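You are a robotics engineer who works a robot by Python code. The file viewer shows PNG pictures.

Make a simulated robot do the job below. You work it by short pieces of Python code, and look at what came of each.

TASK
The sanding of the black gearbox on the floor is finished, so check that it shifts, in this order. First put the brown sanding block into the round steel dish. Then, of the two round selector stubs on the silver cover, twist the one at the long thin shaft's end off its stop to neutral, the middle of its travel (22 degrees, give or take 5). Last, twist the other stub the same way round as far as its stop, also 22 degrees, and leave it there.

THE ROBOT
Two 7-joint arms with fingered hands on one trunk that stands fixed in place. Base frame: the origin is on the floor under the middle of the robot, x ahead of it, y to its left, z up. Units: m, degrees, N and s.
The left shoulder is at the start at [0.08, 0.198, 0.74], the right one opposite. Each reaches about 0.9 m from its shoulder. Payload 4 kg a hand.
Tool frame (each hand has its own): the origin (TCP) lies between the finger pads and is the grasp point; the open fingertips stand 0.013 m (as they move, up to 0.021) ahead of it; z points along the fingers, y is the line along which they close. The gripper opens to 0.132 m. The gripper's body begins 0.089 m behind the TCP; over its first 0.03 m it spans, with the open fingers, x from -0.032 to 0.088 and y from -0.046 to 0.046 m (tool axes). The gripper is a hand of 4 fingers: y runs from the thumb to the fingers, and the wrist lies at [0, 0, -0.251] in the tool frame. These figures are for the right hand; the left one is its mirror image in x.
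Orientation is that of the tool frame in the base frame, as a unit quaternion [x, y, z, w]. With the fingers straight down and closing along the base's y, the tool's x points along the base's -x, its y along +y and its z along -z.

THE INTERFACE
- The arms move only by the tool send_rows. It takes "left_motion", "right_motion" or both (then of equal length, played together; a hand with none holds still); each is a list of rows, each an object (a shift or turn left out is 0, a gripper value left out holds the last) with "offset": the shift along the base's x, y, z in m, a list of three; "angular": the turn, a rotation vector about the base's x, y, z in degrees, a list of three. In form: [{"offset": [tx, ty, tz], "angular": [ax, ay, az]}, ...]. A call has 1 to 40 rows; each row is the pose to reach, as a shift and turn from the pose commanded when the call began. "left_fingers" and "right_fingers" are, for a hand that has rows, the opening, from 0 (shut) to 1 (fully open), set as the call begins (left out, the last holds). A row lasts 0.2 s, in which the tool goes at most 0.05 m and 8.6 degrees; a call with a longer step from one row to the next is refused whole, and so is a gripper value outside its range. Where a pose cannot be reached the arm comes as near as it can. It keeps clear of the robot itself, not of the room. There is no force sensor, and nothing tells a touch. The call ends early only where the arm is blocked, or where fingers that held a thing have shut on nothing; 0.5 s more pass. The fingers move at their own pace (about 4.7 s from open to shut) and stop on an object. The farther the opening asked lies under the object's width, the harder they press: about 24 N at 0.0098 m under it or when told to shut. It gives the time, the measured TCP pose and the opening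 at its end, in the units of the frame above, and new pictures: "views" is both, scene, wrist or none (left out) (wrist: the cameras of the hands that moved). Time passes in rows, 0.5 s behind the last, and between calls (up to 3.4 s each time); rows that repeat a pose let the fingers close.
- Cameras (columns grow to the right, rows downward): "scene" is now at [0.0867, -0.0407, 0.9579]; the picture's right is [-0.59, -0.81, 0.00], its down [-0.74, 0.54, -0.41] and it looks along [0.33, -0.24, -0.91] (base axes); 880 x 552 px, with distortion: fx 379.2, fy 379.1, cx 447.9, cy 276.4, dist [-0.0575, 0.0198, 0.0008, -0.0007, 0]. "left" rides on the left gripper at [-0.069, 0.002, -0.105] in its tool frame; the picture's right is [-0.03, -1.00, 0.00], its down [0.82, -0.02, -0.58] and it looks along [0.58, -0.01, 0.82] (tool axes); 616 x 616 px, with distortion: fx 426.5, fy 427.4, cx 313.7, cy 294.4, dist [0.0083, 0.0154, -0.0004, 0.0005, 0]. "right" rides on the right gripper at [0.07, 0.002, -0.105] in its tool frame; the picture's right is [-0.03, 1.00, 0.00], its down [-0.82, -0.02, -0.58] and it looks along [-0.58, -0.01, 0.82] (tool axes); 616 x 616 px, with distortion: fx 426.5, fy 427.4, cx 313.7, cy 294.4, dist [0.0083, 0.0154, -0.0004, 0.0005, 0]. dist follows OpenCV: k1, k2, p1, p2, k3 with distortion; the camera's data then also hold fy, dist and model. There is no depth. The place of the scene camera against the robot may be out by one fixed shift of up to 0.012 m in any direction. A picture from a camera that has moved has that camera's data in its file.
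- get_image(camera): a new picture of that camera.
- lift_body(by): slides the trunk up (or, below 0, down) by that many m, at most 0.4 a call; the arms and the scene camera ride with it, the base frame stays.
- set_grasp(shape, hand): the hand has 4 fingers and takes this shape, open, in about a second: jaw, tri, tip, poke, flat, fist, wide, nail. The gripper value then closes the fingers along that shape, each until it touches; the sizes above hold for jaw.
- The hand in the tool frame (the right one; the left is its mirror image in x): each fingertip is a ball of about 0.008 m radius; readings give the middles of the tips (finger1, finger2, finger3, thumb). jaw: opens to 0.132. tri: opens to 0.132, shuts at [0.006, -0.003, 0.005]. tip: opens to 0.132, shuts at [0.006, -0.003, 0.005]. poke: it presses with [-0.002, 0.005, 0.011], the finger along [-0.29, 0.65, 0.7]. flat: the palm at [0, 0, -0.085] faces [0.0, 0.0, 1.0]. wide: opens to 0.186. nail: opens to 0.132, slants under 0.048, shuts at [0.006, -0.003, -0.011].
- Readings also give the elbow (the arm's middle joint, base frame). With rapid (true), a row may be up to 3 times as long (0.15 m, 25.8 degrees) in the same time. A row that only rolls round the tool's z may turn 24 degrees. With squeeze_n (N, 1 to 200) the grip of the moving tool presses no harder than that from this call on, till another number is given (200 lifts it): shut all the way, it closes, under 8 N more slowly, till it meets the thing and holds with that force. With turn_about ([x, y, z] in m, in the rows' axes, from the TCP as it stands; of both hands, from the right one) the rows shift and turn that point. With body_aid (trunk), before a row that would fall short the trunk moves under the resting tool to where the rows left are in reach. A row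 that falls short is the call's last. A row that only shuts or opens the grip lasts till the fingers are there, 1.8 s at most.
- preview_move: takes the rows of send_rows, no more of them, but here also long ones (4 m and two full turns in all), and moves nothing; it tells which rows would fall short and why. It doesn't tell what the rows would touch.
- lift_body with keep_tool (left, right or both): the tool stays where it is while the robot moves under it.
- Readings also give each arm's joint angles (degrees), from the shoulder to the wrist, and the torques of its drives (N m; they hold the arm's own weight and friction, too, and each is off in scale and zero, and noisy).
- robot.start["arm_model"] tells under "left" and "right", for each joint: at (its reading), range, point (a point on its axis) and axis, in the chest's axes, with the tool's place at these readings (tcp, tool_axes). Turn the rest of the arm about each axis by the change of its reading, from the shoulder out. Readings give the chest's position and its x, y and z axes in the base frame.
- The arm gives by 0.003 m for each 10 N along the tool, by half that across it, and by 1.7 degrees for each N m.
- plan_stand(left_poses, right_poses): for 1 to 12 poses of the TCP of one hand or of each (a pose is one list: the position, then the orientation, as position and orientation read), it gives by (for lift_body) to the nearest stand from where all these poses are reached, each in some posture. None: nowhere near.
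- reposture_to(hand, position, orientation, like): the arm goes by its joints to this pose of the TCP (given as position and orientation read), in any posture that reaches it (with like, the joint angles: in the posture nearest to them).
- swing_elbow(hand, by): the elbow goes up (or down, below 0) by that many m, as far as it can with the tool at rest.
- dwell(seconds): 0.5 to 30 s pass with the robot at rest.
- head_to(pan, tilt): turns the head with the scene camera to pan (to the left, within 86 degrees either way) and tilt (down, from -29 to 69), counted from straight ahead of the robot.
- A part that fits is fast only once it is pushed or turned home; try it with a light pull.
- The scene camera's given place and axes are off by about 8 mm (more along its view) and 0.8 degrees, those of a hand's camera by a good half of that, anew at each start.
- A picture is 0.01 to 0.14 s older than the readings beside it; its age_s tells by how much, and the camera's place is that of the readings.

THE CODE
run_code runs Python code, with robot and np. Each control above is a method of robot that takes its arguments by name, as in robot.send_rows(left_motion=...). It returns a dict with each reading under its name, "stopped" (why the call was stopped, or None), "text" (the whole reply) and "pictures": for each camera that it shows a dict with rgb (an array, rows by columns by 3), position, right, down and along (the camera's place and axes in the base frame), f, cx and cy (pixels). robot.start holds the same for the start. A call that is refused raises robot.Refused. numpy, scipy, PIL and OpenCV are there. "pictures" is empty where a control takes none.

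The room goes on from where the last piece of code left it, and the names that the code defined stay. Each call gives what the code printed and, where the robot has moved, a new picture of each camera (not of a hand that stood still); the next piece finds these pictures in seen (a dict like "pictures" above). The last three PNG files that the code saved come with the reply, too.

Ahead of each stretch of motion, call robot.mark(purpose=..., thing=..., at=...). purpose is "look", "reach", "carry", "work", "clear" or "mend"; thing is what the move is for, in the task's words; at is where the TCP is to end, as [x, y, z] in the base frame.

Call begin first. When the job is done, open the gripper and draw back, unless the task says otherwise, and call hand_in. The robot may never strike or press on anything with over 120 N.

Request:
begin()

```text
The code runs in /workdir/runs/start0.
t: 0.0
left_position: [0.3129, 0.0598, 0.3785]
left_orientation: [-0.001, 1.0, -0.001, -0.001]
left_grip_width: 0.1316
left_shape: jaw
left_fingertips: [[-0.0179, 0.0745, 0.0054], [0.0181, 0.0735, 0.0051], [0.0183, -0.0742, 0.0047], [-0.0181, -0.0743, 0.0051]]
left_joint angles: [-30.6, -54.7, 86.5, 85.9, 107.0, 162.6, -132.4]
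left_joint torques: [0.39, 3.87, 7.39, 4.92, 0.0, 0.0, -0.05]
left_elbow: [0.066, 0.2065, 0.5217]
right_position: [0.4088, -0.262, 0.3783]
right_orientation: [0.0, 1.0, 0.0, 0.0]
right_grip_width: 0.1319
right_shape: jaw
right_fingertips: [[0.0179, 0.0744, 0.0046], [-0.0187, 0.0744, 0.0049], [-0.0184, -0.0737, 0.0054], [0.0176, -0.073, 0.0051]]
right_joint angles: [11.3, -36.4, 84.2, 70.3, 105.8, 163.9, 4.5]
right_joint torques: [1.16, 7.77, 11.97, 6.04, 0.0, 0.18, 0.18]
right_elbow: [0.1279, -0.2068, 0.5213]
trunk travel left (down, up): [-0.15, 0.69]
chest position: [-0.0, -0.0004, 0.7401]
chest axes: [[1.0, 0.0, -0.001], [0.0, 1.0, 0.0003], [0.001, -0.0003, 1.0]]
head pan, tilt: [-35.9, 65.8]
at 0 s; pictures: scene, right, left
```

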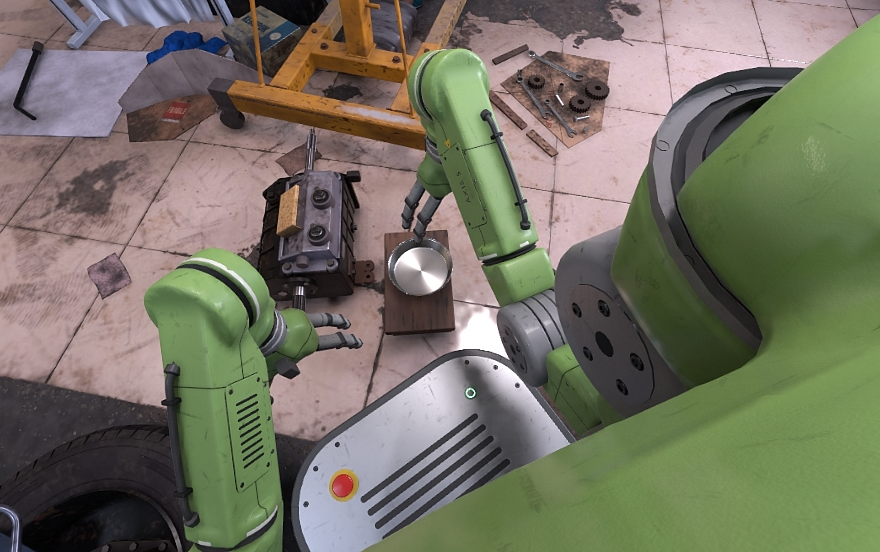

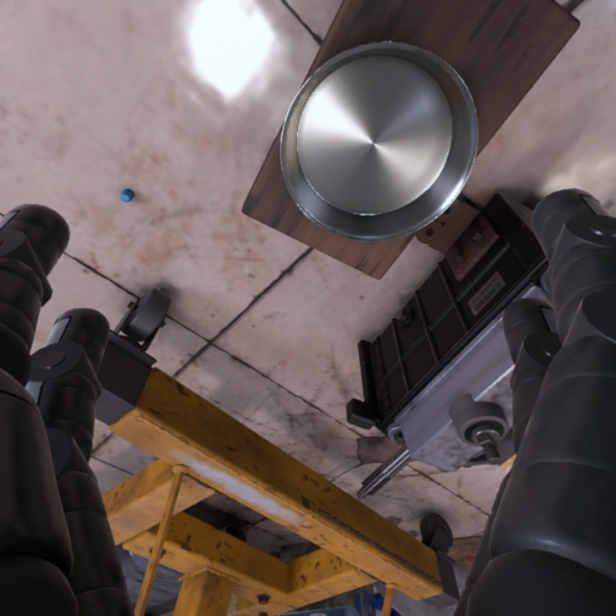

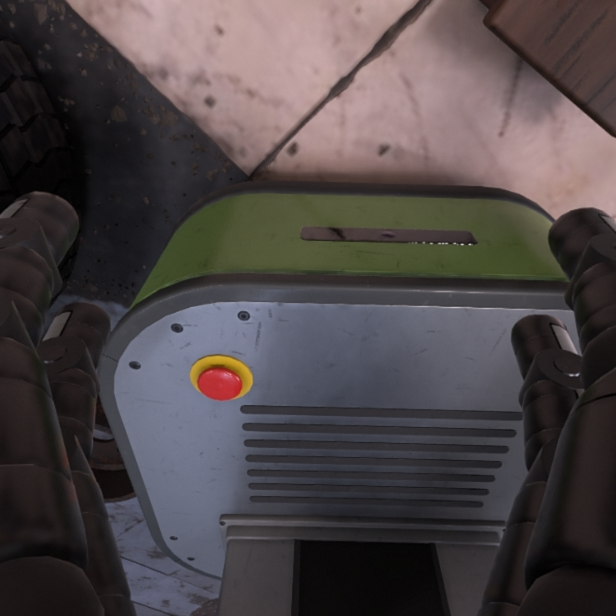

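```python
import cv2, json
from PIL import Image
print(robot.start.keys())
P0=robot.start['pictures']
for k,v in P0.items():
    print(k,{a:(b if a!='rgb' else b.shape) for a,b in v.items()})
print(robot.start['arm_model'])
def crop(p,box,s,name):
    im=Image.fromarray(p['rgb']).crop(box)
    im=im.resize((im.width*s,im.height*s),Image.BICUBIC); im.save(name)
crop(P0['scene'],(240,110,480,350),5,'a.png')
crop(P0['right'],(320,280,560,520),4,'b.png')
```

```text
dict_keys(['stopped', 'text', 't', 'left_position', 'left_orientation', 'left_grip_width', 'left_shape', 'left_fingertips', 'left_joint angles', 'left_joint torques', 'left_elbow', 'right_position', 'right_orientation', 'right_grip_width', 'right_shape', 'right_fingertips', 'right_joint angles', 'right_joint torques', 'right_elbow', 'trunk travel left (down, up)', 'chest position', 'chest axes', 'head pan, tilt', 'pictures', 'arm_model'])
scene {'position': array([ 0.0867, -0.0407,  0.9579]), 'right': array([-5.868e-01, -8.097e-01,  3.000e-04]), 'down': array([-0.7389,  0.5353, -0.4093]), 'along': array([ 0.3312, -0.2404, -0.9124]), 'f': 379.2, 'cx': 447.9, 'cy': 276.4, 'fy': 379.1, 'dist': array([-0.0575,  0.0198,  0.0008, -0.0007,  0.    ]), 'model': 'radial', 'age_s': 0.02, 'rgb': (552, 880, 3)}
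right {'position': array([ 0.338 , -0.2607,  0.4829]), 'right': array([2.580e-02, 9.997e-01, 2.000e-04]), 'down': array([ 0.8165, -0.0211,  0.5769]), 'along': array([ 0.5768, -0.0147, -0.8168]), 'f': 426.5, 'cx': 313.7, 'cy': 294.4, 'fy': 427.4, 'dist': array([ 0.0083,  0.0154, -0.0004,  0.0005,  0.    ]), 'model': 'radial', 'age_s': 0.032, 'rgb': (616, 616, 3)}
left {'position': array([0.3797, 0.063 , 0.4832]), 'right': array([ 0.0258, -0.9997,  0.0025]), 'down': array([-0.8152, -0.0196,  0.5789]), 'along': array([-0.5787, -0.0169, -0.8154]), 'f': 426.5, 'cx': 313.7, 'cy': 294.4, 'fy': 427.4, 'dist': array([ 0.0083,  0.0154, -0.0004,  0.0005,  0.    ]), 'model': 'radial', 'age_s': 0.035, 'rgb': (616, 616, 3)}
{'left': {'at': [-30.63, -54.74, 86.54, 85.94, 106.99, 162.63, -132.39], 'range': [[-107.0, 107.0], [-66.0, 124.0], [-26.0, 95.0], [2.0, 147.0], [-164.0, 164.0], [-164.0, 164.0], [-172.0, 172.0]], 'point': [[0.0792, 0.1978, 0.1002], [0.0793, 0.1977, 0.0002], [-0.0386, 0.2676, -0.0969], [0.064, 0.2069, -0.2205], [0.1528, 0.1543, -0.2069], [0.3107, 0.0608, -0.1101], [0.3108, 0.0607, -0.1801]], 'axis': [[-0.001, 0.0003, 1.0], [-0.5095, -0.8605, -0.0002], [-0.5095, -0.8605, -0.0002], [-0.5095, -0.8605, -0.0002], [-0.7611, 0.4508, -0.4664], [-0.5842, 0.6398, 0.4994], [-0.001, 0.0004, 1.0]], 'slides': [False, False, False, False, False, False, False], 'tcp': [0.3109, 0.0607, -0.3615], 'tool_axes': [[-1.0, 0.0, -0.001], [0.0, 1.0, -0.0004], [0.001, -0.0004, -1.0]]}, 'right': {'at': [11.31, -36.41, 84.17, 70.29, 105.83, 163.87, 4.52], 'range': [[-107.0, 107.0], [-66.0, 124.0], [-26.0, 95.0], [2.0, 147.0], [-164.0, 164.0], [-164.0, 164.0], [-172.0, 172.0]], 'point': [[0.0792, -0.1973, 0.1003], [0.0793, -0.1973, 0.0003], [-0.0183, -0.1778, -0.135], [0.1274, -0.207, -0.2211],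 [0.2285, -0.2272, -0.2068], [0.408, -0.2631, -0.1091], [0.408, -0.2631, -0.1791]], 'axis': [[0.001, -0.0003, -1.0], [-0.1961, -0.9806, 0.0001], [-0.1961, -0.9806, 0.0001], [-0.1961, -0.9806, 0.0001], [0.8649, -0.173, 0.4711], [0.8638, 0.068, -0.4992], [0.0011, -0.0002, -1.0]], 'slides': [False, False, False, False, False, False, False], 'tcp': [0.4082, -0.2631, -0.3604], 'tool_axes': [[-1.0, 0.0001, -0.0011], [0.0001, 1.0, -0.0002], [0.0011, -0.0002, -1.0]]}}
at 0 s; pictures: a.png, b.png
```

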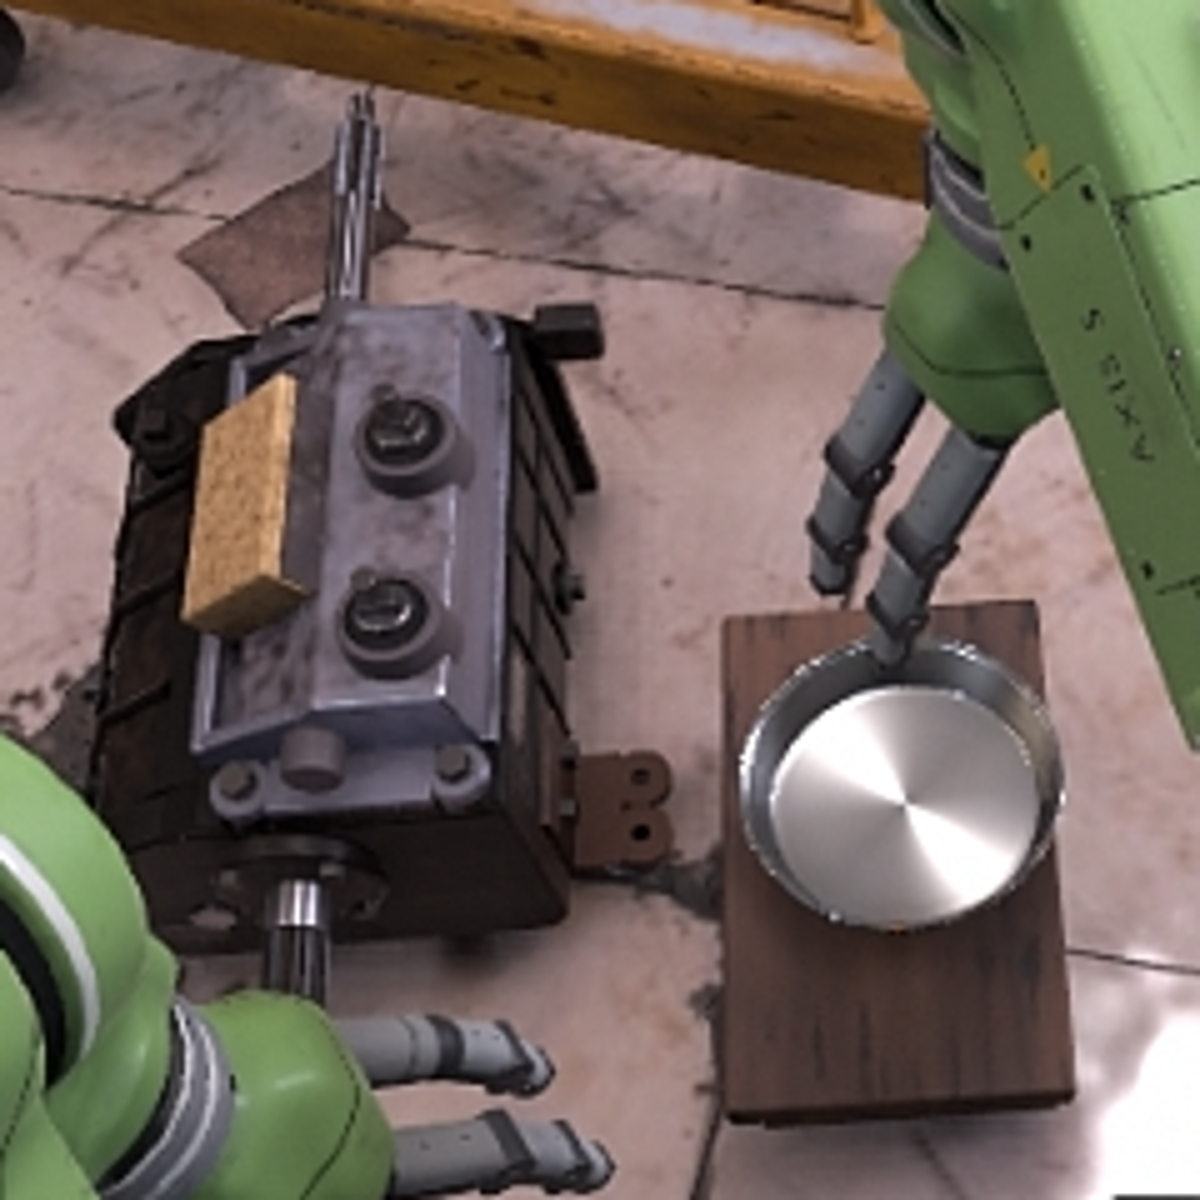

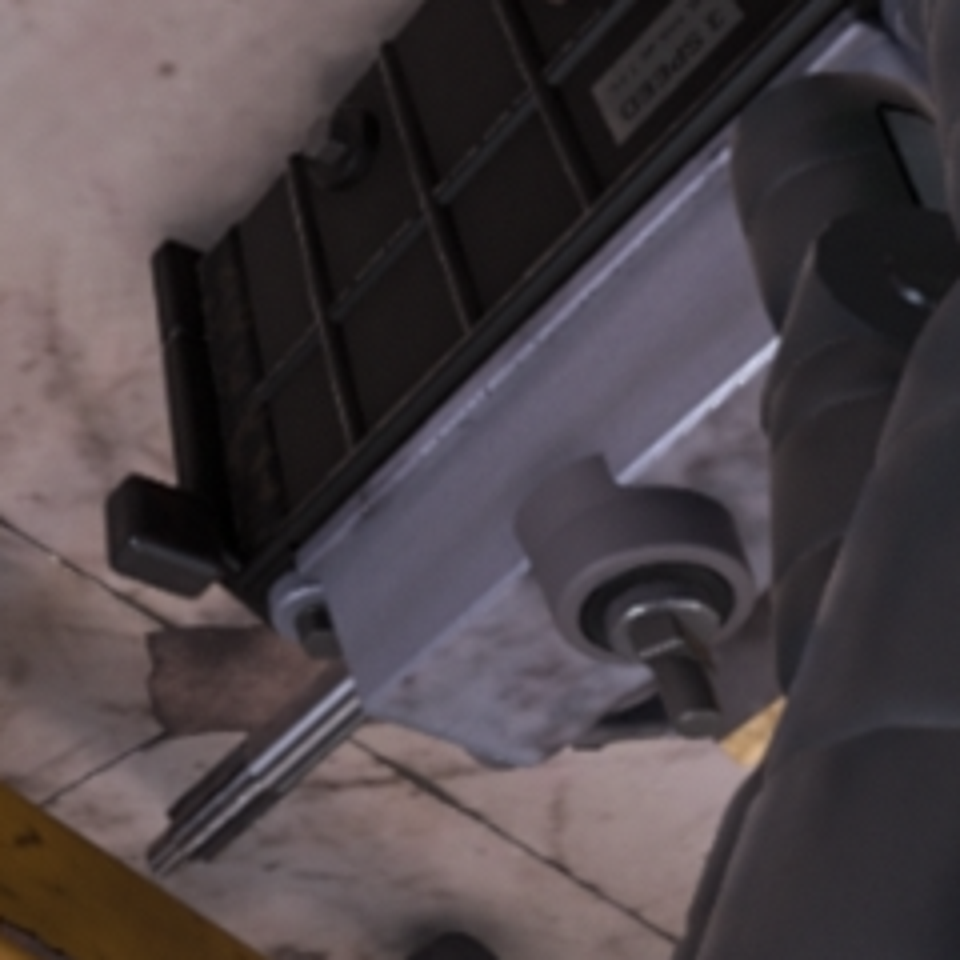

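```python
from scipy.spatial.transform import Rotation as Rot
def KD(p): return np.array([[p['f'],0,p['cx']],[0,p.get('fy',p['f']),p['cy']],[0,0,1.]]),np.array(p['dist'],float)
def Rc(p):
    R=np.array([p['right'],p['down'],p['along']],float).T
    u,s,vt=np.linalg.svd(R); return u@vt
def ray(p,uv):
    K,D=KD(p); n=cv2.undistortPoints(np.array([[uv]],float),K,D)[0,0]
    d=Rc(p)@np.array([n[0],n[1],1]); return np.array(p['position'],float),d/np.linalg.norm(d)
def onz(p,uv,z):
    o,d=ray(p,uv); return o+d*(z-o[2])/d[2]
def proj(p,X):
    K,D=KD(p); X=np.atleast_2d(X).astype(float); c=(X-np.array(p['position']))@Rc(p)
    return cv2.projectPoints(c,np.zeros(3),np.zeros(3),K,D)[0][:,0]
def tri(obs):
    A=np.zeros((3,3));b=np.zeros(3);rs=[]
    for p,uv in obs:
        o,d=ray(p,uv);M=np.eye(3)-np.outer(d,d);A+=M;b+=M@o;rs.append((o,M))
    X=np.linalg.solve(A,b); return X.round(4),[round(float(np.linalg.norm(M@(X-o))),4) for o,M in rs]
S=P0['scene'];R=P0['right']
def s5(x,y): return (240+x/5-0.5,110+y/5-0.5)
def r4(x,y): return (320+x/4-0.5,280+y/4-0.5)
print('stub top',tri([(S,s5(385,393)),(R,r4(700,720))]))
print('boss top',tri([(S,s5(406,437)),(R,r4(655,605))]))
print('shaft end',tri([(S,s5(361,97)),(R,r4(158,862))]))
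print('dish centre',tri([(S,s5(905,803)),(R,(374,143))]))
print('board c1',tri([(S,s5(724,617)),(R,(379,278))]))
print('board c2',tri([(S,s5(1035,600)),(R,(243,211))]))
print('board c3',tri([(S,s5(727,1110)),(R,(579,22))]))
print('cover corner',tri([(S,s5(458,305)),(R,r4(365,712))]))
crop(S,(270,170,350,250),12,'a.png')
crop(R,(440,385,520,475),11,'b.png')
```

```text
stub top (array([ 0.6913, -0.109 ,  0.2556]), [0.0058, 0.0058])
boss top (array([ 0.6898, -0.1089,  0.2251]), [0.0049, 0.0049])
shaft end (array([ 1.0345, -0.2107,  0.0967]), [0.0119, 0.0119])
dish centre (array([ 0.4384, -0.2147,  0.1322]), [0.0002, 0.0002])
board c1 (array([ 0.5812, -0.2006,  0.1189]), [0.0041, 0.0041])
board c2 (array([ 0.4815, -0.3223,  0.1586]), [0.0007, 0.0007])
board c3 (array([ 0.3655, -0.0657,  0.1084]), [0.0021, 0.0021])
cover corner (array([ 0.762 , -0.1683,  0.2054]), [0.0061, 0.0061])
at 0 s; pictures: a.png, b.png
```

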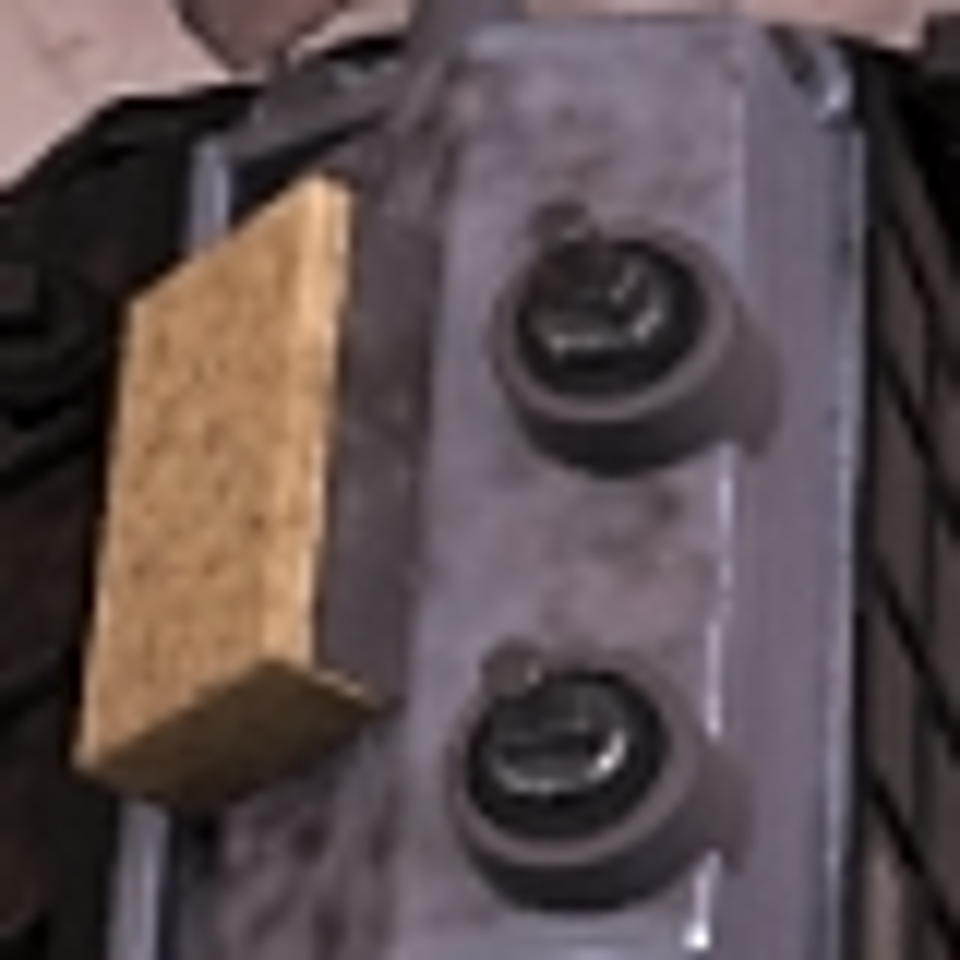

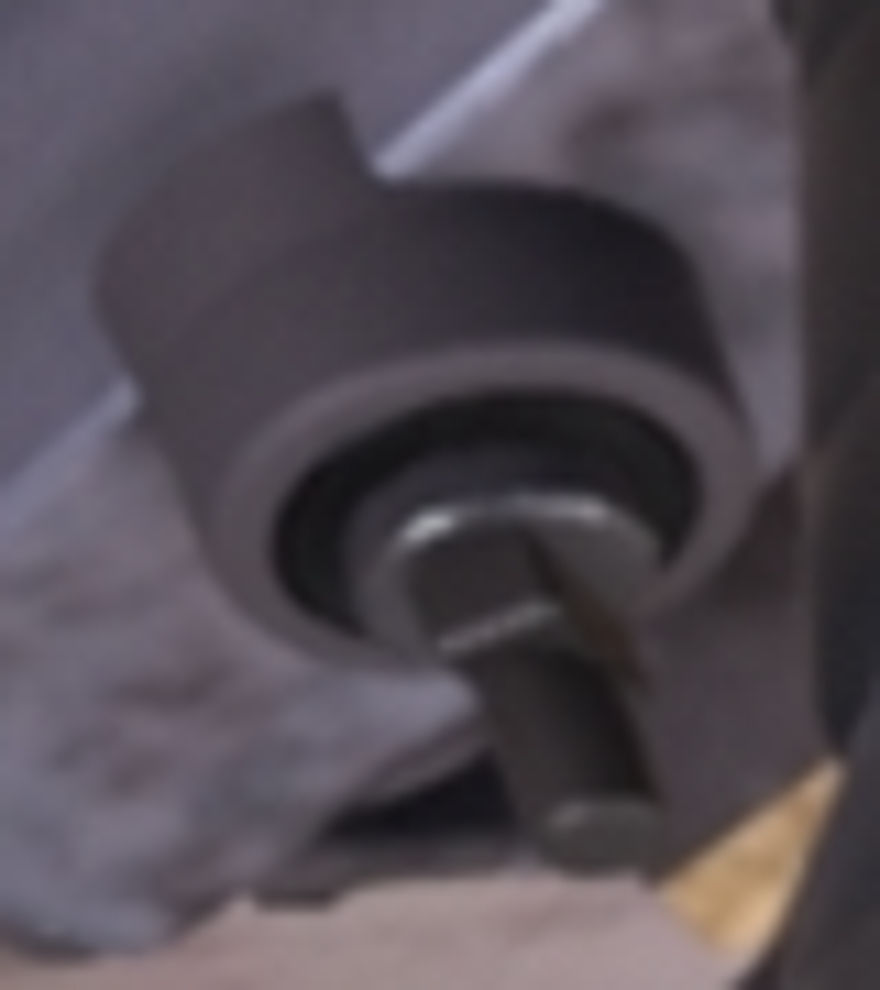

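```python
from scipy.optimize import least_squares
ims=[robot.get_image(camera='scene')['pictures']['scene']['rgb'].astype(float) for i in range(6)]
Sa=dict(S); Sa['rgb']=np.clip(np.mean(ims,0),0,255).astype(np.uint8)
def cropg(p,box,s,name,g=0.6,pts=None):
    a=(255*(p['rgb']/255.)**g).astype(np.uint8)
    im=Image.fromarray(a).crop(box); im=np.array(im.resize((im.width*s,im.height*s),Image.LANCZOS))
    if pts is not None:
        for u,v in pts: cv2.circle(im,(int((u+.5-box[0])*s),int((v+.5-box[1])*s)),3,(255,0,0),-1)
    Image.fromarray(im).save(name)
def s12(x,y): return (270+x/12-0.5,170+y/12-0.5)
uv=np.array([s12(315,172),s12(130,305),s12(76,765),s12(270,660),s12(380,705),s12(195,815)])
sg=np.array([[1,-1,1],[1,1,1],[-1,1,1],[-1,-1,1],[-1,-1,-1],[-1,1,-1]])*.5
def box(x,z): return np.array([x[0],x[1],z])+Rot.from_euler('ZX',[x[2],x[3]],degrees=True).apply(sg*x[4:7])
for z in (0.19,0.21,0.23):
    r=least_squares(lambda x:(proj(S,box(x,z))-uv).ravel(),[.7,0,-36,-30,.09,.045,.025]); print(z,r.x.round(4),np.abs(r.fun).max())
print(onz(S,s12(560,222),.2556),onz(S,s12(513,668),.2556))
print(onz(S,s12(615,325),.2251),onz(S,s12(575,762),.2251))
cropg(Sa,(265,160,355,285),9,'a.png')
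cropg(Sa,(290,190,470,360),6,'b.png',g=0.8,pts=list(proj(S,np.array(robot.start['right_position'])+Rot.from_quat(robot.start['right_orientation']).apply(robot.start['right_fingertips'])))+list(proj(S,np.array(robot.start['left_position'])+Rot.from_quat(robot.start['left_orientation']).apply(robot.start['left_fingertips']))))
```

```text
0.19 [ 7.31800e-01 -3.57000e-02 -3.05243e+01 -3.42037e+01  1.14100e-01
  6.15000e-02  2.58000e-02] 0.4909433358852766
0.21 [ 7.15000e-01 -3.58000e-02 -3.05243e+01 -3.42037e+01  1.11100e-01
  5.99000e-02  2.51000e-02] 0.4909433669026271
0.23 [ 6.98200e-01 -3.59000e-02 -3.05243e+01 -3.42037e+01  1.08100e-01
  5.83000e-02  2.45000e-02] 0.4909433791976596
[ 0.69856882 -0.11178584  0.2556    ] [ 0.61417964 -0.05834278  0.2556    ]
[ 0.69617319 -0.11205781  0.2251    ] [ 0.61158557 -0.05903938  0.2251    ]
at 0 s; pictures: a.png, b.png
```

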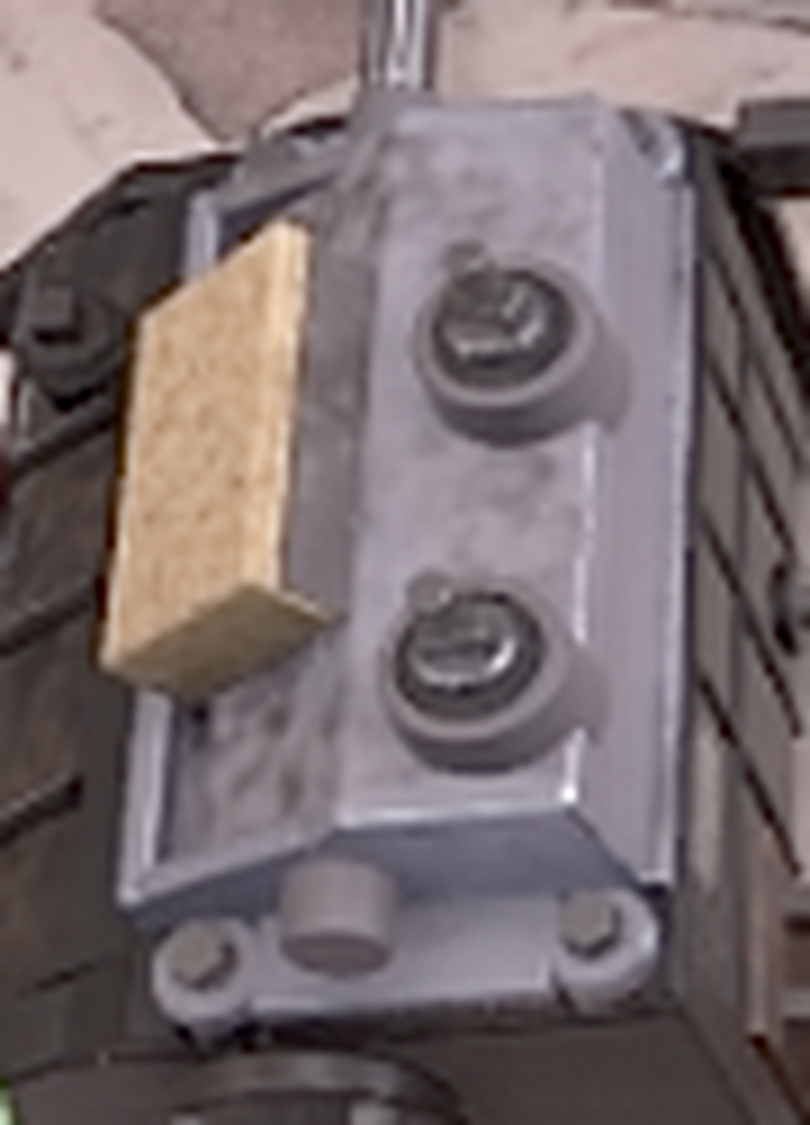

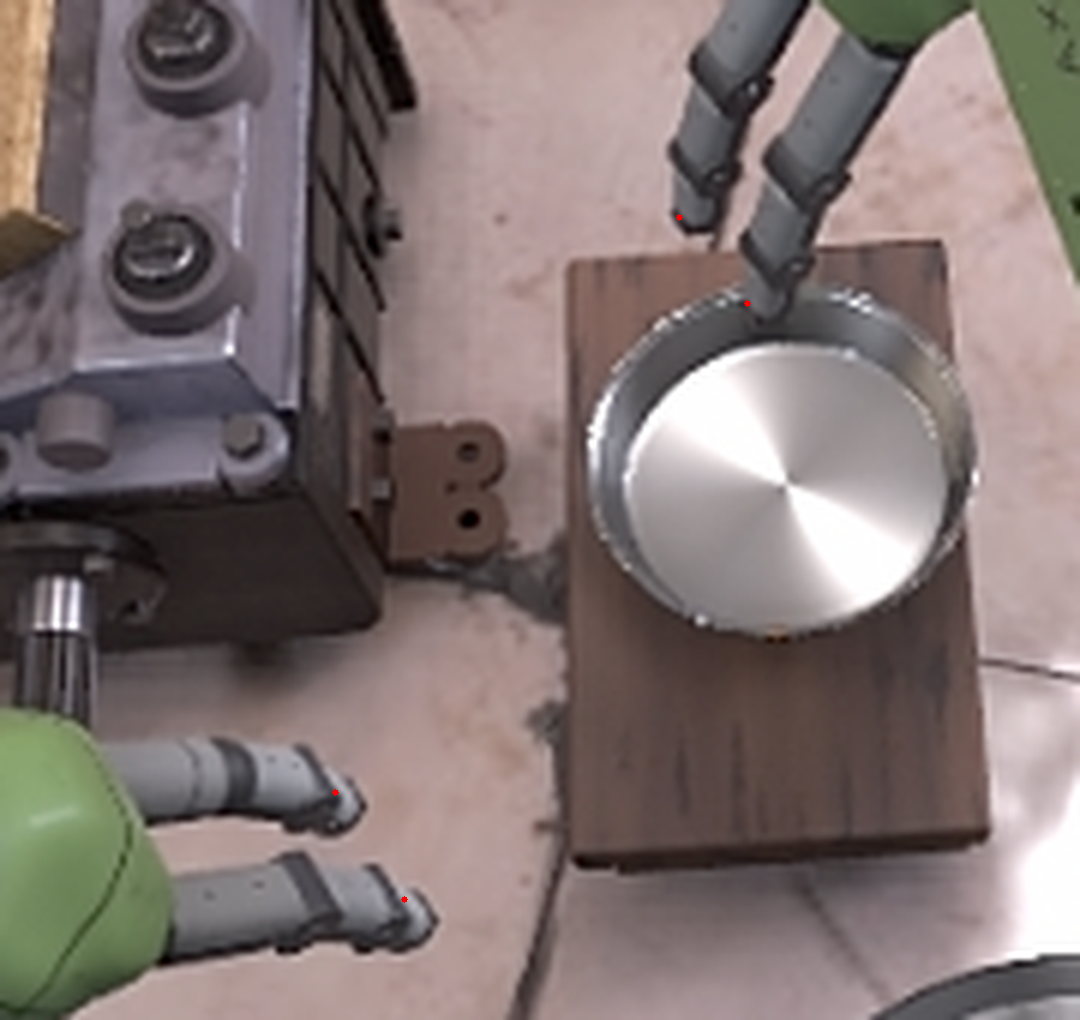

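```python
def adj(p,x):
    q=dict(p); Rm=Rot.from_rotvec(np.radians(x[3:6])).as_matrix()@Rc(p)
    q['position']=np.array(p['position'])+x[:3]; q['right'],q['down'],q['along']=Rm.T; return q
def s6(x,y): return (290+x/6-0.5,190+y/6-0.5)
def tips(r,h): return np.array(r[h+'_position'])+Rot.from_quat(r[h+'_orientation']).apply(r[h+'_fingertips'])
print(proj(S,tips(robot.start,'right')),proj(S,tips(robot.start,'left')))
cropg(R,(230,0,600,290),3,'a.png',g=0.8)
cropg(P0['left'],(200,0,616,260),3,'b.png',g=0.8)
def blockR(yaw,tilt,lean,hand='left'):
    B=Rot.from_euler('ZX',[yaw,-tilt],degrees=True)
    # left hand: camera (tool -x) on the robot's side
    T=Rot.from_matrix(np.array([[1,0,0],[0,-1,0],[0,0,-1]]).T) if hand=='left' else Rot.from_matrix(np.array([[-1,0,0],[0,1,0],[0,0,-1]]).T)
    return B*Rot.from_euler('y',-lean,degrees=True)*T
c=np.array([0.712,-0.028,0.222])
for tilt in (34,28,22):
  for lean in (0,10,15,20,25,30):
    Rr=blockR(-31,tilt,lean)
    r=robot.plan_stand(left_poses=[list(c)+list(Rr.as_quat())])
    print(tilt,lean,Rr.apply([0,0,1]).round(2),r['text'][:150].replace('\n',' '))
for lean in (0,10):
  for yaw in (-60,-30,0,30,60):
    Rr=blockR(yaw,0,lean,'right')
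    r=robot.plan_stand(right_poses=[[0.695,-0.108,0.24]+list(Rr.as_quat())])
    print('stub',lean,yaw,r['text'][:150].replace('\n',' '))
```

```text
[[414.07036125 240.00814581]
 [402.78237589 225.75868001]
 [468.3523046  186.89071627]
 [479.74799762 199.65275367]] [[261.86953832 376.18885305]
 [272.55201473 395.54874321]
 [356.8468053  339.40270739]
 [345.47666393 321.51062552]]
34 0 [-0.29 -0.48 -0.83] by: None
34 10 [-0.13 -0.56 -0.82] by: None
34 15 [-0.06 -0.6  -0.8 ] by: None
34 20 [ 0.02 -0.63 -0.78] by: None
34 25 [ 0.1  -0.65 -0.75] by: None
34 30 [ 0.18 -0.67 -0.72] by: None
28 0 [-0.24 -0.4  -0.88] by: None
28 10 [-0.09 -0.49 -0.87] by: None
28 15 [-0.01 -0.52 -0.85] by: None
28 20 [ 0.07 -0.55 -0.83] by: None
28 25 [ 0.14 -0.58 -0.8 ] by: None
28 30 [ 0.22 -0.61 -0.76] by: None
22 0 [-0.19 -0.32 -0.93] by: None
22 10 [-0.04 -0.41 -0.91] by: None
22 15 [ 0.04 -0.44 -0.9 ] by: None
22 20 [ 0.11 -0.48 -0.87] by: None
22 25 [ 0.19 -0.51 -0.84] by: None
22 30 [ 0.26 -0.54 -0.8 ] by: -0.1
stub 0 -60 by: None
stub 0 -30 by: None
stub 0 0 by: None
stub 0 30 by: None
stub 0 60 by: None
stub 10 -60 by: None
stub 10 -30 by: -0.1
stub 10 0 by: -0.1
stub 10 30 by: -0.1
stub 10 60 by: None
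at 0 s; pictures: scene, a.png, b.png
```

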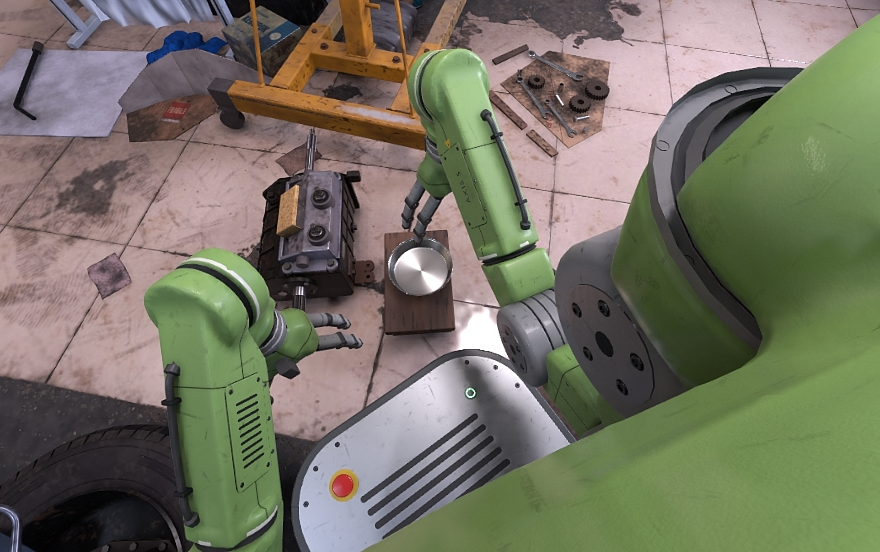

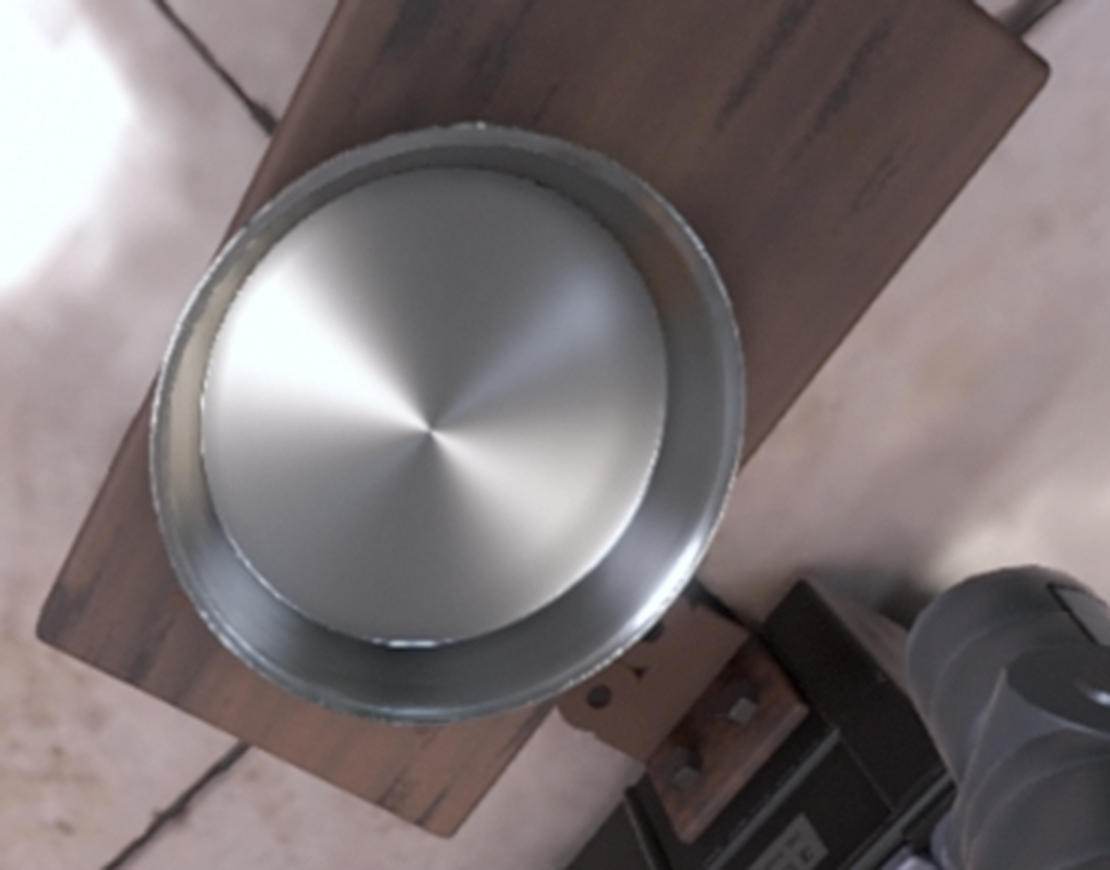

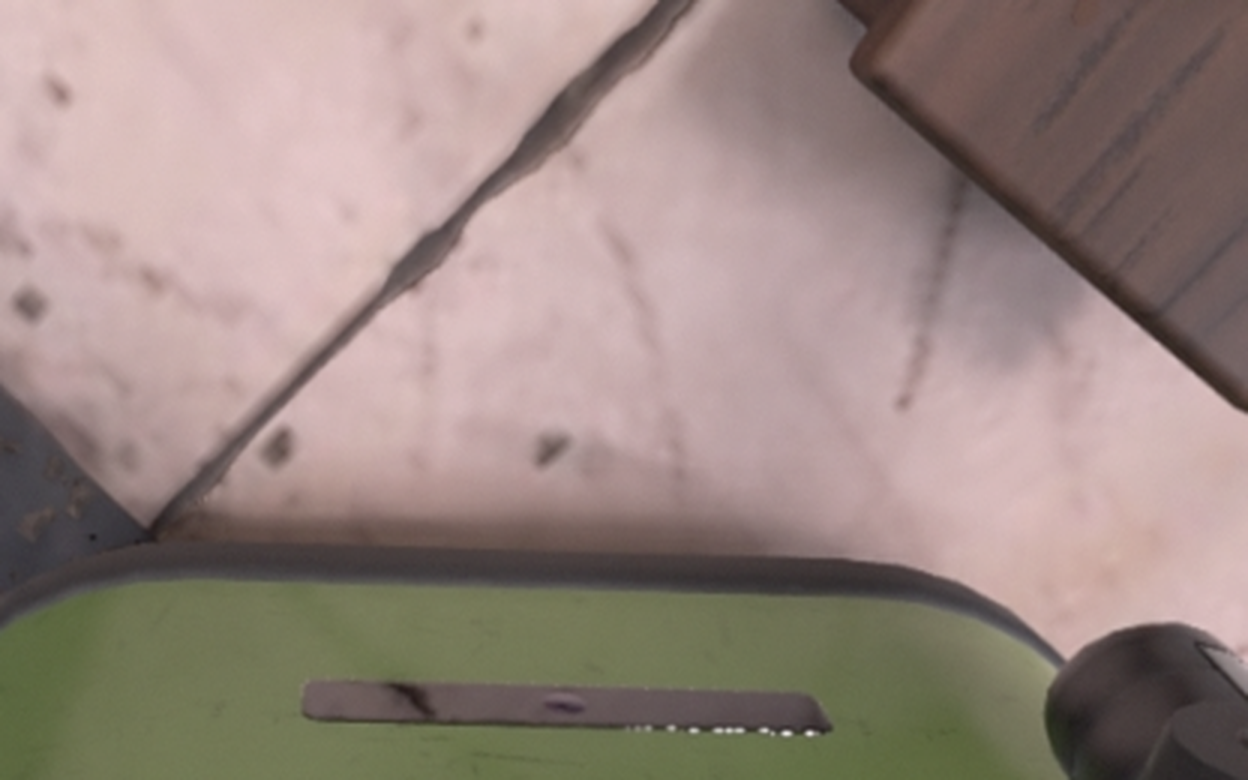

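```python
L=P0['left']
def r3(x,y): return (230+x/3-.5,y/3-.5)
def l3(x,y): return (200+x/3-.5,y/3-.5)
cams={'S':S,'R':R,'L':L}
F={'stub1':{'S':s12(560,222),'R':(440+598/11-.5,385+838/11-.5)},
 'boss1':{'S':s12(615,327),'R':(440+484/11-.5,385+508/11-.5)},
 'shaft':{'S':s5(361,97),'R':r4(158,862)},
 'dish':{'S':s6(786,485),'R':r3(432,431)},
 'c1':{'S':s6(568,262),'R':r3(452,838)},
 'c2':{'S':s6(943,240),'R':r3(36,634)},
 'c3':{'S':s6(571,859),'R':r3(1052,68),'L':l3(855,64)},
 'cov':{'S':(265+597/9-.5,160+96/9-.5),'R':r4(365,712)},
 'hole':{'S':s6(469,451),'R':r3(599,696)},
 'spot':{'S':s5(667,581),'R':r4(167,68)},
 'plug':{'S':s5(577,588),'R':r4(320,148)},
}
known=[(tips(robot.start,'right')[0],s6(766,303)),(tips(robot.start,'right')[1],s6(694,216)),(tips(robot.start,'left')[2],s6(416,918)),(tips(robot.start,'left')[3],s6(344,805))]
names=list(F)
X0=np.array([tri([(cams[c],u) for c,u in F[n].items()])[0] for n in names])
def res(x):
    cs={k:adj(cams[k],x[6*i:6*i+6]) for i,k in enumerate('SRL')}
    X=dict(zip(names,x[18:].reshape(-1,3))); r=[]
    for n in names:
        for c,u in F[n].items(): r+=list((proj(cs[c],X[n])[0]-u)/0.6)
    for Xk,u in known: r+=list((proj(cs['S'],Xk)[0]-u)/0.9)
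    r+=[X['spot'][2]/.001,(X['c1'][2]-X['c2'][2])/.001,(X['c1'][2]-X['c3'][2])/.001,(X['dish'][2]-X['c1'][2]-.006)/.005]
    r+=list((X['stub1']-X['boss1'])[:2]/.001)
    r+=list(x[:3]/.007)+list(x[3:6]/.5)+list(x[6:9]/.003)+list(x[9:12]/.3)+list(x[12:15]/.003)+list(x[15:18]/.3)
    return np.array(r)
o=least_squares(res,np.r_[np.zeros(18),X0.ravel()]); print(o.x[:18].reshape(3,6).round(4),o.cost)
for n,X in zip(names,o.x[18:].reshape(-1,3)): print(n,X.round(4))
xS=o.x[:6].copy();xR=o.x[6:12].copy()
S2=adj(S,xS);R2=adj(R,xR)
Xd=o.x[18:].reshape(-1,3)[3]
for u in [(203,430),(666,380),(450,168),(410,645)]: print('bottom r',np.linalg.norm(onz(R2,r3(*u),Xd[2])-Xd))
rim=[r3(*u) for u in [(150,440),(745,400),(480,122),(420,725),(245,222),(690,585),(200,620),(690,225)]]
f=least_squares(lambda x:[np.linalg.norm((onz(R2,u,x[0])-Xd)[:2])-x[1] for u in rim],[.16,.07]);print('rim',f.x,f.fun.round(4))
for z in (0.19,0.20,0.21,0.22):
    r=least_squares(lambda x:(proj(S2,box(x,z))-uv).ravel(),[.7,0,-36,-30,.09,.045,.025]); print(z,r.x.round(4),proj(R2,box(r.x,z))[0])
print('block corner in R about',(440+665/11,385+890/11),(440+740/11,385+955/11))
zs=o.x[18+2]
print(onz(S2,s12(560,222),zs),onz(S2,s12(513,668),zs))
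```

```text
[[ 1.520e-02 -2.500e-03 -6.700e-03  9.450e-02  7.133e-01  4.922e-01]
 [-7.000e-04  6.000e-04  3.200e-03  6.870e-02 -3.481e-01 -3.390e-01]
 [ 2.600e-03  1.000e-03 -5.000e-04  7.860e-02 -1.686e-01  5.370e-02]] 13.187978692428604
stub1 [ 0.6916 -0.1069  0.2574]
boss1 [ 0.6912 -0.1064  0.2256]
shaft [ 1.0247 -0.2066  0.1018]
dish [ 0.4457 -0.2124  0.117 ]
c1 [ 0.5901 -0.1969  0.1076]
c2 [ 0.5076 -0.334   0.1076]
c3 [ 0.3669 -0.0626  0.1074]
cov [ 0.7628 -0.1656  0.206 ]
hole [ 0.5842 -0.1255  0.0155]
spot [ 6.913e-01 -2.035e-01 -1.000e-04]
plug [ 0.6995 -0.1549  0.0351]
bottom r 0.0646323283554513
bottom r 0.06492938800675872
bottom r 0.06470736858434192
bottom r 0.06536830978619146
rim [0.14795825 0.07748416] [ 0.0002 -0.0008 -0.0002 -0.0007  0.0002  0.0008  0.001  -0.0003]
0.19 [ 7.25300e-01 -3.16000e-02 -3.03462e+01 -3.49524e+01  1.11100e-01
  6.12000e-02  2.53000e-02] [496.9873099  466.79577269]
0.2 [ 7.17100e-01 -3.17000e-02 -3.03462e+01 -3.49524e+01  1.09700e-01
  6.04000e-02  2.50000e-02] [502.45488372 470.38301293]
0.21 [ 7.09000e-01 -3.19000e-02 -3.03462e+01 -3.49524e+01  1.08200e-01
  5.96000e-02  2.46000e-02] [508.25302062 474.18802523]
0.22 [ 7.00800e-01 -3.20000e-02 -3.03462e+01 -3.49524e+01  1.06800e-01
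  5.88000e-02  2.43000e-02] [514.41319973 478.2316774 ]
block corner in R about (500.45454545454544, 465.9090909090909) (507.27272727272725, 471.8181818181818)
[ 0.69180268 -0.10638038  0.25737855] [ 0.60970821 -0.05488172  0.25737855]
at 0 s; pictures: none, as the robot has not moved
```

```python
AM=robot.start['arm_model']
def fk(h,q,cz,allp=False):
    m=AM[h]; Rm=np.eye(3); t=np.array([0,0,cz]); ps=[]
    for p,a,d in zip(np.array(m['point']),np.array(m['axis']),np.radians(np.array(q)-m['at'])):
        ps.append(Rm@p+t)
        r=cv2.Rodrigues(a/np.linalg.norm(a)*d)[0]; t=t+Rm@(p-r@p); Rm=Rm@r
    out=(Rm@np.array(m['tcp'])+t,Rm@np.array(m['tool_axes']).T)
    return out+(np.array(ps),) if allp else out
def ik(h,p,Rr,cz,q0,marg=2):
    rg=np.array(AM[h]['range']); lo,hi=rg[:,0]+marg,rg[:,1]-marg; M=Rr.as_matrix(); q0=np.clip(q0,lo+.01,hi-.01)
    def f(q):
        a,b=fk(h,q,cz); return np.r_[(a-p),0.15*(b-M).ravel(),1e-6*(q-q0)]
    r=least_squares(f,q0,bounds=(lo,hi),x_scale=50,max_nfev=60); return r.x,np.linalg.norm(r.fun[:12])
rng=np.random.default_rng(0)
def ikbest(h,p,Rr,cz,n=3):
    rg=np.array(AM[h]['range']); best=None
    for i in range(n):
        q0=np.array(AM[h]['at']) if i==0 else rng.uniform(rg[:,0],rg[:,1])*.7
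        s=ik(h,p,Rr,cz,q0)
        if best is None or s[1]<best[1]-1e-4: best=s
        if best[1]<5e-4: break
    return best
Bc=np.array([0.717,-0.032,0.20]); BR=Rot.from_euler('ZX',[-31,-35],degrees=True)
c=Bc+BR.apply([0,0,.008])
for h in ('left','right'):
  for tilt in (35,25,15,0):
    for lean in (15,25,35,45):
        q,e=ikbest(h,c,blockR(-31,tilt,lean,h),0.59,2); print(h,tilt,lean,round(e,4),q.round())
for lean in (0,5,10):
    q,e=ikbest('right',np.array([.692,-.107,.245]),blockR(0,0,lean,'right'),0.59); print('stub',lean,round(e,4),q.round())
```

```text
left 35 15 0.0752 [-11.  62. -12.  52. 162. 118.  40.]
left 35 25 0.0815 [-12.  56. -12.  63. 162. 115.  47.]
left 35 35 0.0 [ -5.  40.  24.  24.  70. -84. -89.]
left 35 45 0.0993 [-16.  42. -12.  84. 162.  97.  69.]
left 25 15 0.0327 [  -8.   89.  -24.    4. -162.   73.   35.]
left 25 25 0.0031 [  -8.   89.  -24.    4. -162.   70.   37.]
left 25 35 0.0 [ -8.  36.  21.  39.  60. -86. -84.]
left 25 45 0.0757 [-17.  41. -12.  84. 162.  93.  65.]
left 15 15 0.0015 [-13.  77. -12.  19.  45. -88. -84.]
left 15 25 0.0 [-12.  44.  35.   9.  46. -82. -87.]
left 15 35 0.0 [-11.  38.   9.  57.  50. -89. -79.]
left 15 45 0.0 [ -10.   16.   65.    4. -162.   58.   46.]
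left 0 15 0.0 [-18.  57.   8.  30. 154.  96.  48.]
left 0 25 0.0 [-17.  39.  22.  41. 158.  92.  49.]
left 0 35 0.0009 [-16.  44. -12.  77. 162.  89.  49.]
left 0 45 0.0188 [-18.  38. -12.  85. 162.  80.  56.]
right 35 15 0.069 [-26.  76. -12.  19. 115. 107. 107.]
right 35 25 0.0531 [-28.  74. -12.  19. 109. 103. 110.]
right 35 35 0.0383 [-31.  72. -12.  19. 104.  99. 114.]
right 35 45 0.0251 [-32.  69. -12.  19.  97.  95. 120.]
right 25 15 0.0468 [-24.  76. -12.  19. 122. 103. 110.]
right 25 25 0.0316 [-27.  75. -12.  19. 116.  99. 115.]
right 25 35 0.0181 [-29.  73. -12.  19. 109.  95. 120.]
right 25 45 0.007 [-32.  70. -12.  19. 102.  92. 127.]
right 15 15 0.0245 [-22.  77. -12.  19. 129.  98. 113.]
right 15 25 0.0097 [-25.  75. -12.  19. 123.  94. 119.]
right 15 35 0.0 [-28.  63.  -1.  23. 114.  95. 121.]
right 15 45 0.0 [-30.  49.  12.  27. 106.  93. 123.]
right 0 15 0.0 [-19.  59.   7.  27. 137. 101. 109.]
right 0 25 0.0 [-22.  45.  18.  34. 130.  99. 113.]
right 0 35 0.0 [-25.  37.  23.  39. 123.  94. 118.]
right 0 45 0.0 [-28.  31.  24.  42. 115.  88. 126.]
stub 0 0.0 [ -8.  58.  14.  28. 137. 124.  55.]
stub 5 0.0 [ -9.  47.  24.  34. 136. 124.  55.]
stub 10 0.0 [ -9.  37.  35.  33. 138. 119.  58.]
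at 0 s; pictures: none, as the robot has not moved
```

```python
qs=np.array([-10,50,15,25,55,-85,-85.])
for sh in (0.015,0.028):
  for tilt in (33,29,25):
    for lean in (10,15,20,25):
        c=Bc+BR.apply([-sh,0,.008])
        q,e=ik('left',c,blockR(-31,tilt,lean),0.59,qs); ps=fk('left',q,.59,True)[2]
        print(sh,tilt,lean,round(e,4),q.round(),np.linalg.norm(ps[5]-ps[1]).round(3))
for yaw in (-20,-31,-50,-70):
  for lean in (15,20,25):
    q,e=ik('left',Xd+[0,0,.02]+Rot.from_euler('z',yaw,degrees=True).apply([-.025,0,0]),blockR(yaw,0,lean),0.59,qs); print('dish',yaw,lean,round(e,4),q.round(),fk('left',q,.59,True)[2][3].round(3))
```

```text
0.015 33 10 0.0261 [ -7.  75. -12.  19.  63. -97. -85.] 0.647
0.015 33 15 0.0139 [ -7.  74. -12.  19.  64. -94. -87.] 0.647
0.015 33 20 0.002 [ -6.  73. -12.  19.  66. -91. -90.] 0.647
0.015 33 25 0.0 [ -5.  52.  14.  21.  68. -93. -86.] 0.633
0.015 29 10 0.0209 [ -8.  75. -12.  19.  60. -96. -84.] 0.647
0.015 29 15 0.0087 [ -8.  75. -12.  19.  61. -93. -87.] 0.647
0.015 29 20 0.0 [ -7.  62.   5.  17.  62. -93. -86.] 0.642
0.015 29 25 0.0 [ -7.  47.  19.  24.  64. -94. -83.] 0.625
0.015 25 10 0.0161 [ -9.  76. -12.  19.  56. -96. -84.] 0.647
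0.015 25 15 0.0036 [ -9.  75. -12.  19.  57. -93. -86.] 0.647
0.015 25 20 0.0 [ -8.  55.  14.  19.  59. -94. -83.] 0.634
0.015 25 25 0.0 [ -8.  44.  22.  27.  60. -94. -82.] 0.617
0.028 33 10 0.0186 [  -7.   75.  -12.   19.   64. -100.  -85.] 0.647
0.028 33 15 0.0064 [ -6.  74. -12.  19.  66. -97. -87.] 0.647
0.028 33 20 0.0 [ -5.  58.  10.  17.  68. -97. -85.] 0.639
0.028 33 25 0.0 [ -5.  45.  21.  24.  69. -97. -83.] 0.622
0.028 29 10 0.0133 [ -8.  75. -12.  19.  61. -99. -84.] 0.647
0.028 29 15 0.0011 [ -7.  75. -12.  19.  62. -96. -87.] 0.647
0.028 29 20 0.0 [ -7.  52.  17.  19.  64. -98. -83.] 0.631
0.028 29 25 0.0 [ -6.  41.  24.  27.  65. -97. -81.] 0.613
0.028 25 10 0.0083 [ -9.  76. -12.  19.  57. -98. -83.] 0.647
0.028 25 15 0.0 [ -8.  62.   8.  16.  59. -98. -83.] 0.641
0.028 25 20 0.0 [ -8.  47.  21.  22.  60. -99. -80.] 0.623
0.028 25 25 0.0 [ -7.  38.  27.  30.  61. -97. -80.] 0.606
dish -20 15 0.0 [ -53.    7.   41.   57.   29. -113.  -21.] [0.18  0.063 0.337]
dish -20 20 0.0 [ -55.    2.   44.   59.   23. -107.  -22.] [0.166 0.075 0.33 ]
dish -20 25 0.0 [ -56.   -2.   45.   62.   17. -101.  -23.] [0.154 0.086 0.323]
dish -31 15 0.0 [ -52.    5.   42.   58.   31. -111.  -34.] [0.179 0.072 0.334]
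dish -31 20 0.0 [ -52.    0.   42.   63.   26. -106.  -36.] [0.166 0.085 0.323]
dish -31 25 0.0 [ -53.   -2.   40.   69.   22. -101.  -37.] [0.153 0.098 0.311]
dish -50 15 0.0 [ -48.    4.   40.   62.   37. -111.  -56.] [0.185 0.082 0.329]
dish -50 20 0.0 [ -48.    0.   40.   67.   34. -105.  -59.] [0.171 0.097 0.318]
dish -50 25 0.0 [-48.  -6.  45.  67.  31. -97. -63.] [0.157 0.112 0.315]
dish -70 15 0.0 [ -44.    7.   38.   61.   44. -113.  -78.] [0.197 0.084 0.33 ]
dish -70 20 0.0 [ -43.    2.   40.   65.   43. -107.  -82.] [0.186 0.098 0.321]
dish -70 25 0.0 [ -42.   -2.   42.   67.   43. -101.  -86.] [0.175 0.113 0.316]
at 0 s; pictures: none, as the robot has not moved
```

```python
Rg=blockR(-31,30,20); pg=Bc+BR.apply([-.028,0,.008])
ph=pg-Rg.apply([0,0,.07])+BR.apply([-.02,0,0])
qh,e=ik('left',ph,Rg,.59,qs); print(ph,qh.round(),e)
q0=np.array(AM['left']['at'])
for s in np.linspace(0,1,9):
    a,b,ps=fk('left',q0+(qh-q0)*s,.74,True); print(round(s,2),a.round(3),b[:,2].round(2),ps[5].round(3))
def handcam(h,p,Rr):
    c=dict(P0[h]); R0=Rot.from_quat(robot.start[h+'_orientation']); p0=np.array(robot.start[h+'_position'])
    D=Rr*R0.inv(); c['position']=p+D.apply(c['position']-p0)
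    for k in ('right','down','along'): c[k]=D.apply(c[k])
    return c
pts=np.array([Bc,[.6916,-.1069,.2574],[.6097,-.0549,.2574]])
for dz in (0,.15): print(proj(handcam('left',ph+[0,0,dz],Rg),pts).round())
print(robot.plan_stand(left_poses=[list(ph+[0,0,.15])+list(Rg.as_quat())])['text'])
def mkrows(d,rv=(0,0,0),n=6,ease=True):
    out=[]
    for i in range(1,n+1):
        s=i/n
        if ease: s=0.5*s+0.5*(3*s*s-2*s**3)
        out.append({'offset':[float(x) for x in np.array(d)*s],'angular':[float(x) for x in np.array(rv)*s]})
    return out
print(robot.preview_move(right_motion=mkrows([.06,-.15,0.03],n=5))['text'])
```

```text
[0.6746367  0.03717736 0.26351905] [  -1.   38.   40.   20.   73. -114.  -73.] 1.250410462964418e-07
0.0 [0.311 0.061 0.378] [ 0. -0. -1.] [0.311 0.061 0.63 ]
0.12 [0.449 0.154 0.393] [ 0.38  0.38 -0.84] [0.353 0.058 0.605]
0.25 [0.574 0.2   0.471] [ 0.69  0.56 -0.46] [0.4   0.059 0.586]
0.38 [0.673 0.179 0.567] [ 0.89  0.45 -0.02] [0.449 0.066 0.573]
0.5 [0.74  0.102 0.631] [0.96 0.1  0.25] [0.498 0.077 0.568]
0.62 [0.773 0.007 0.632] [ 0.9  -0.35  0.25] [0.546 0.095 0.57 ]
0.75 [ 0.77  -0.057  0.571] [ 0.71 -0.7  -0.03] [0.59  0.119 0.579]
0.88 [ 0.734 -0.05   0.482] [ 0.41 -0.79 -0.45] [0.63  0.148 0.596]
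1.0 [0.675 0.037 0.414] [ 0.05 -0.58 -0.81] [0.662 0.183 0.618]
[[313. 246.]
 [135. 278.]
 [ 51. 114.]]
[[421. 107.]
 [285. 135.]
 [283. -27.]]
by: -0.1
every row is in reach
right fingertips at the last pose, as now bent (base frame): [[0.451, -0.339, 0.404], [0.487, -0.339, 0.404], [0.487, -0.487, 0.404], [0.451, -0.487, 0.404]]
at 0 s; pictures: scene
```

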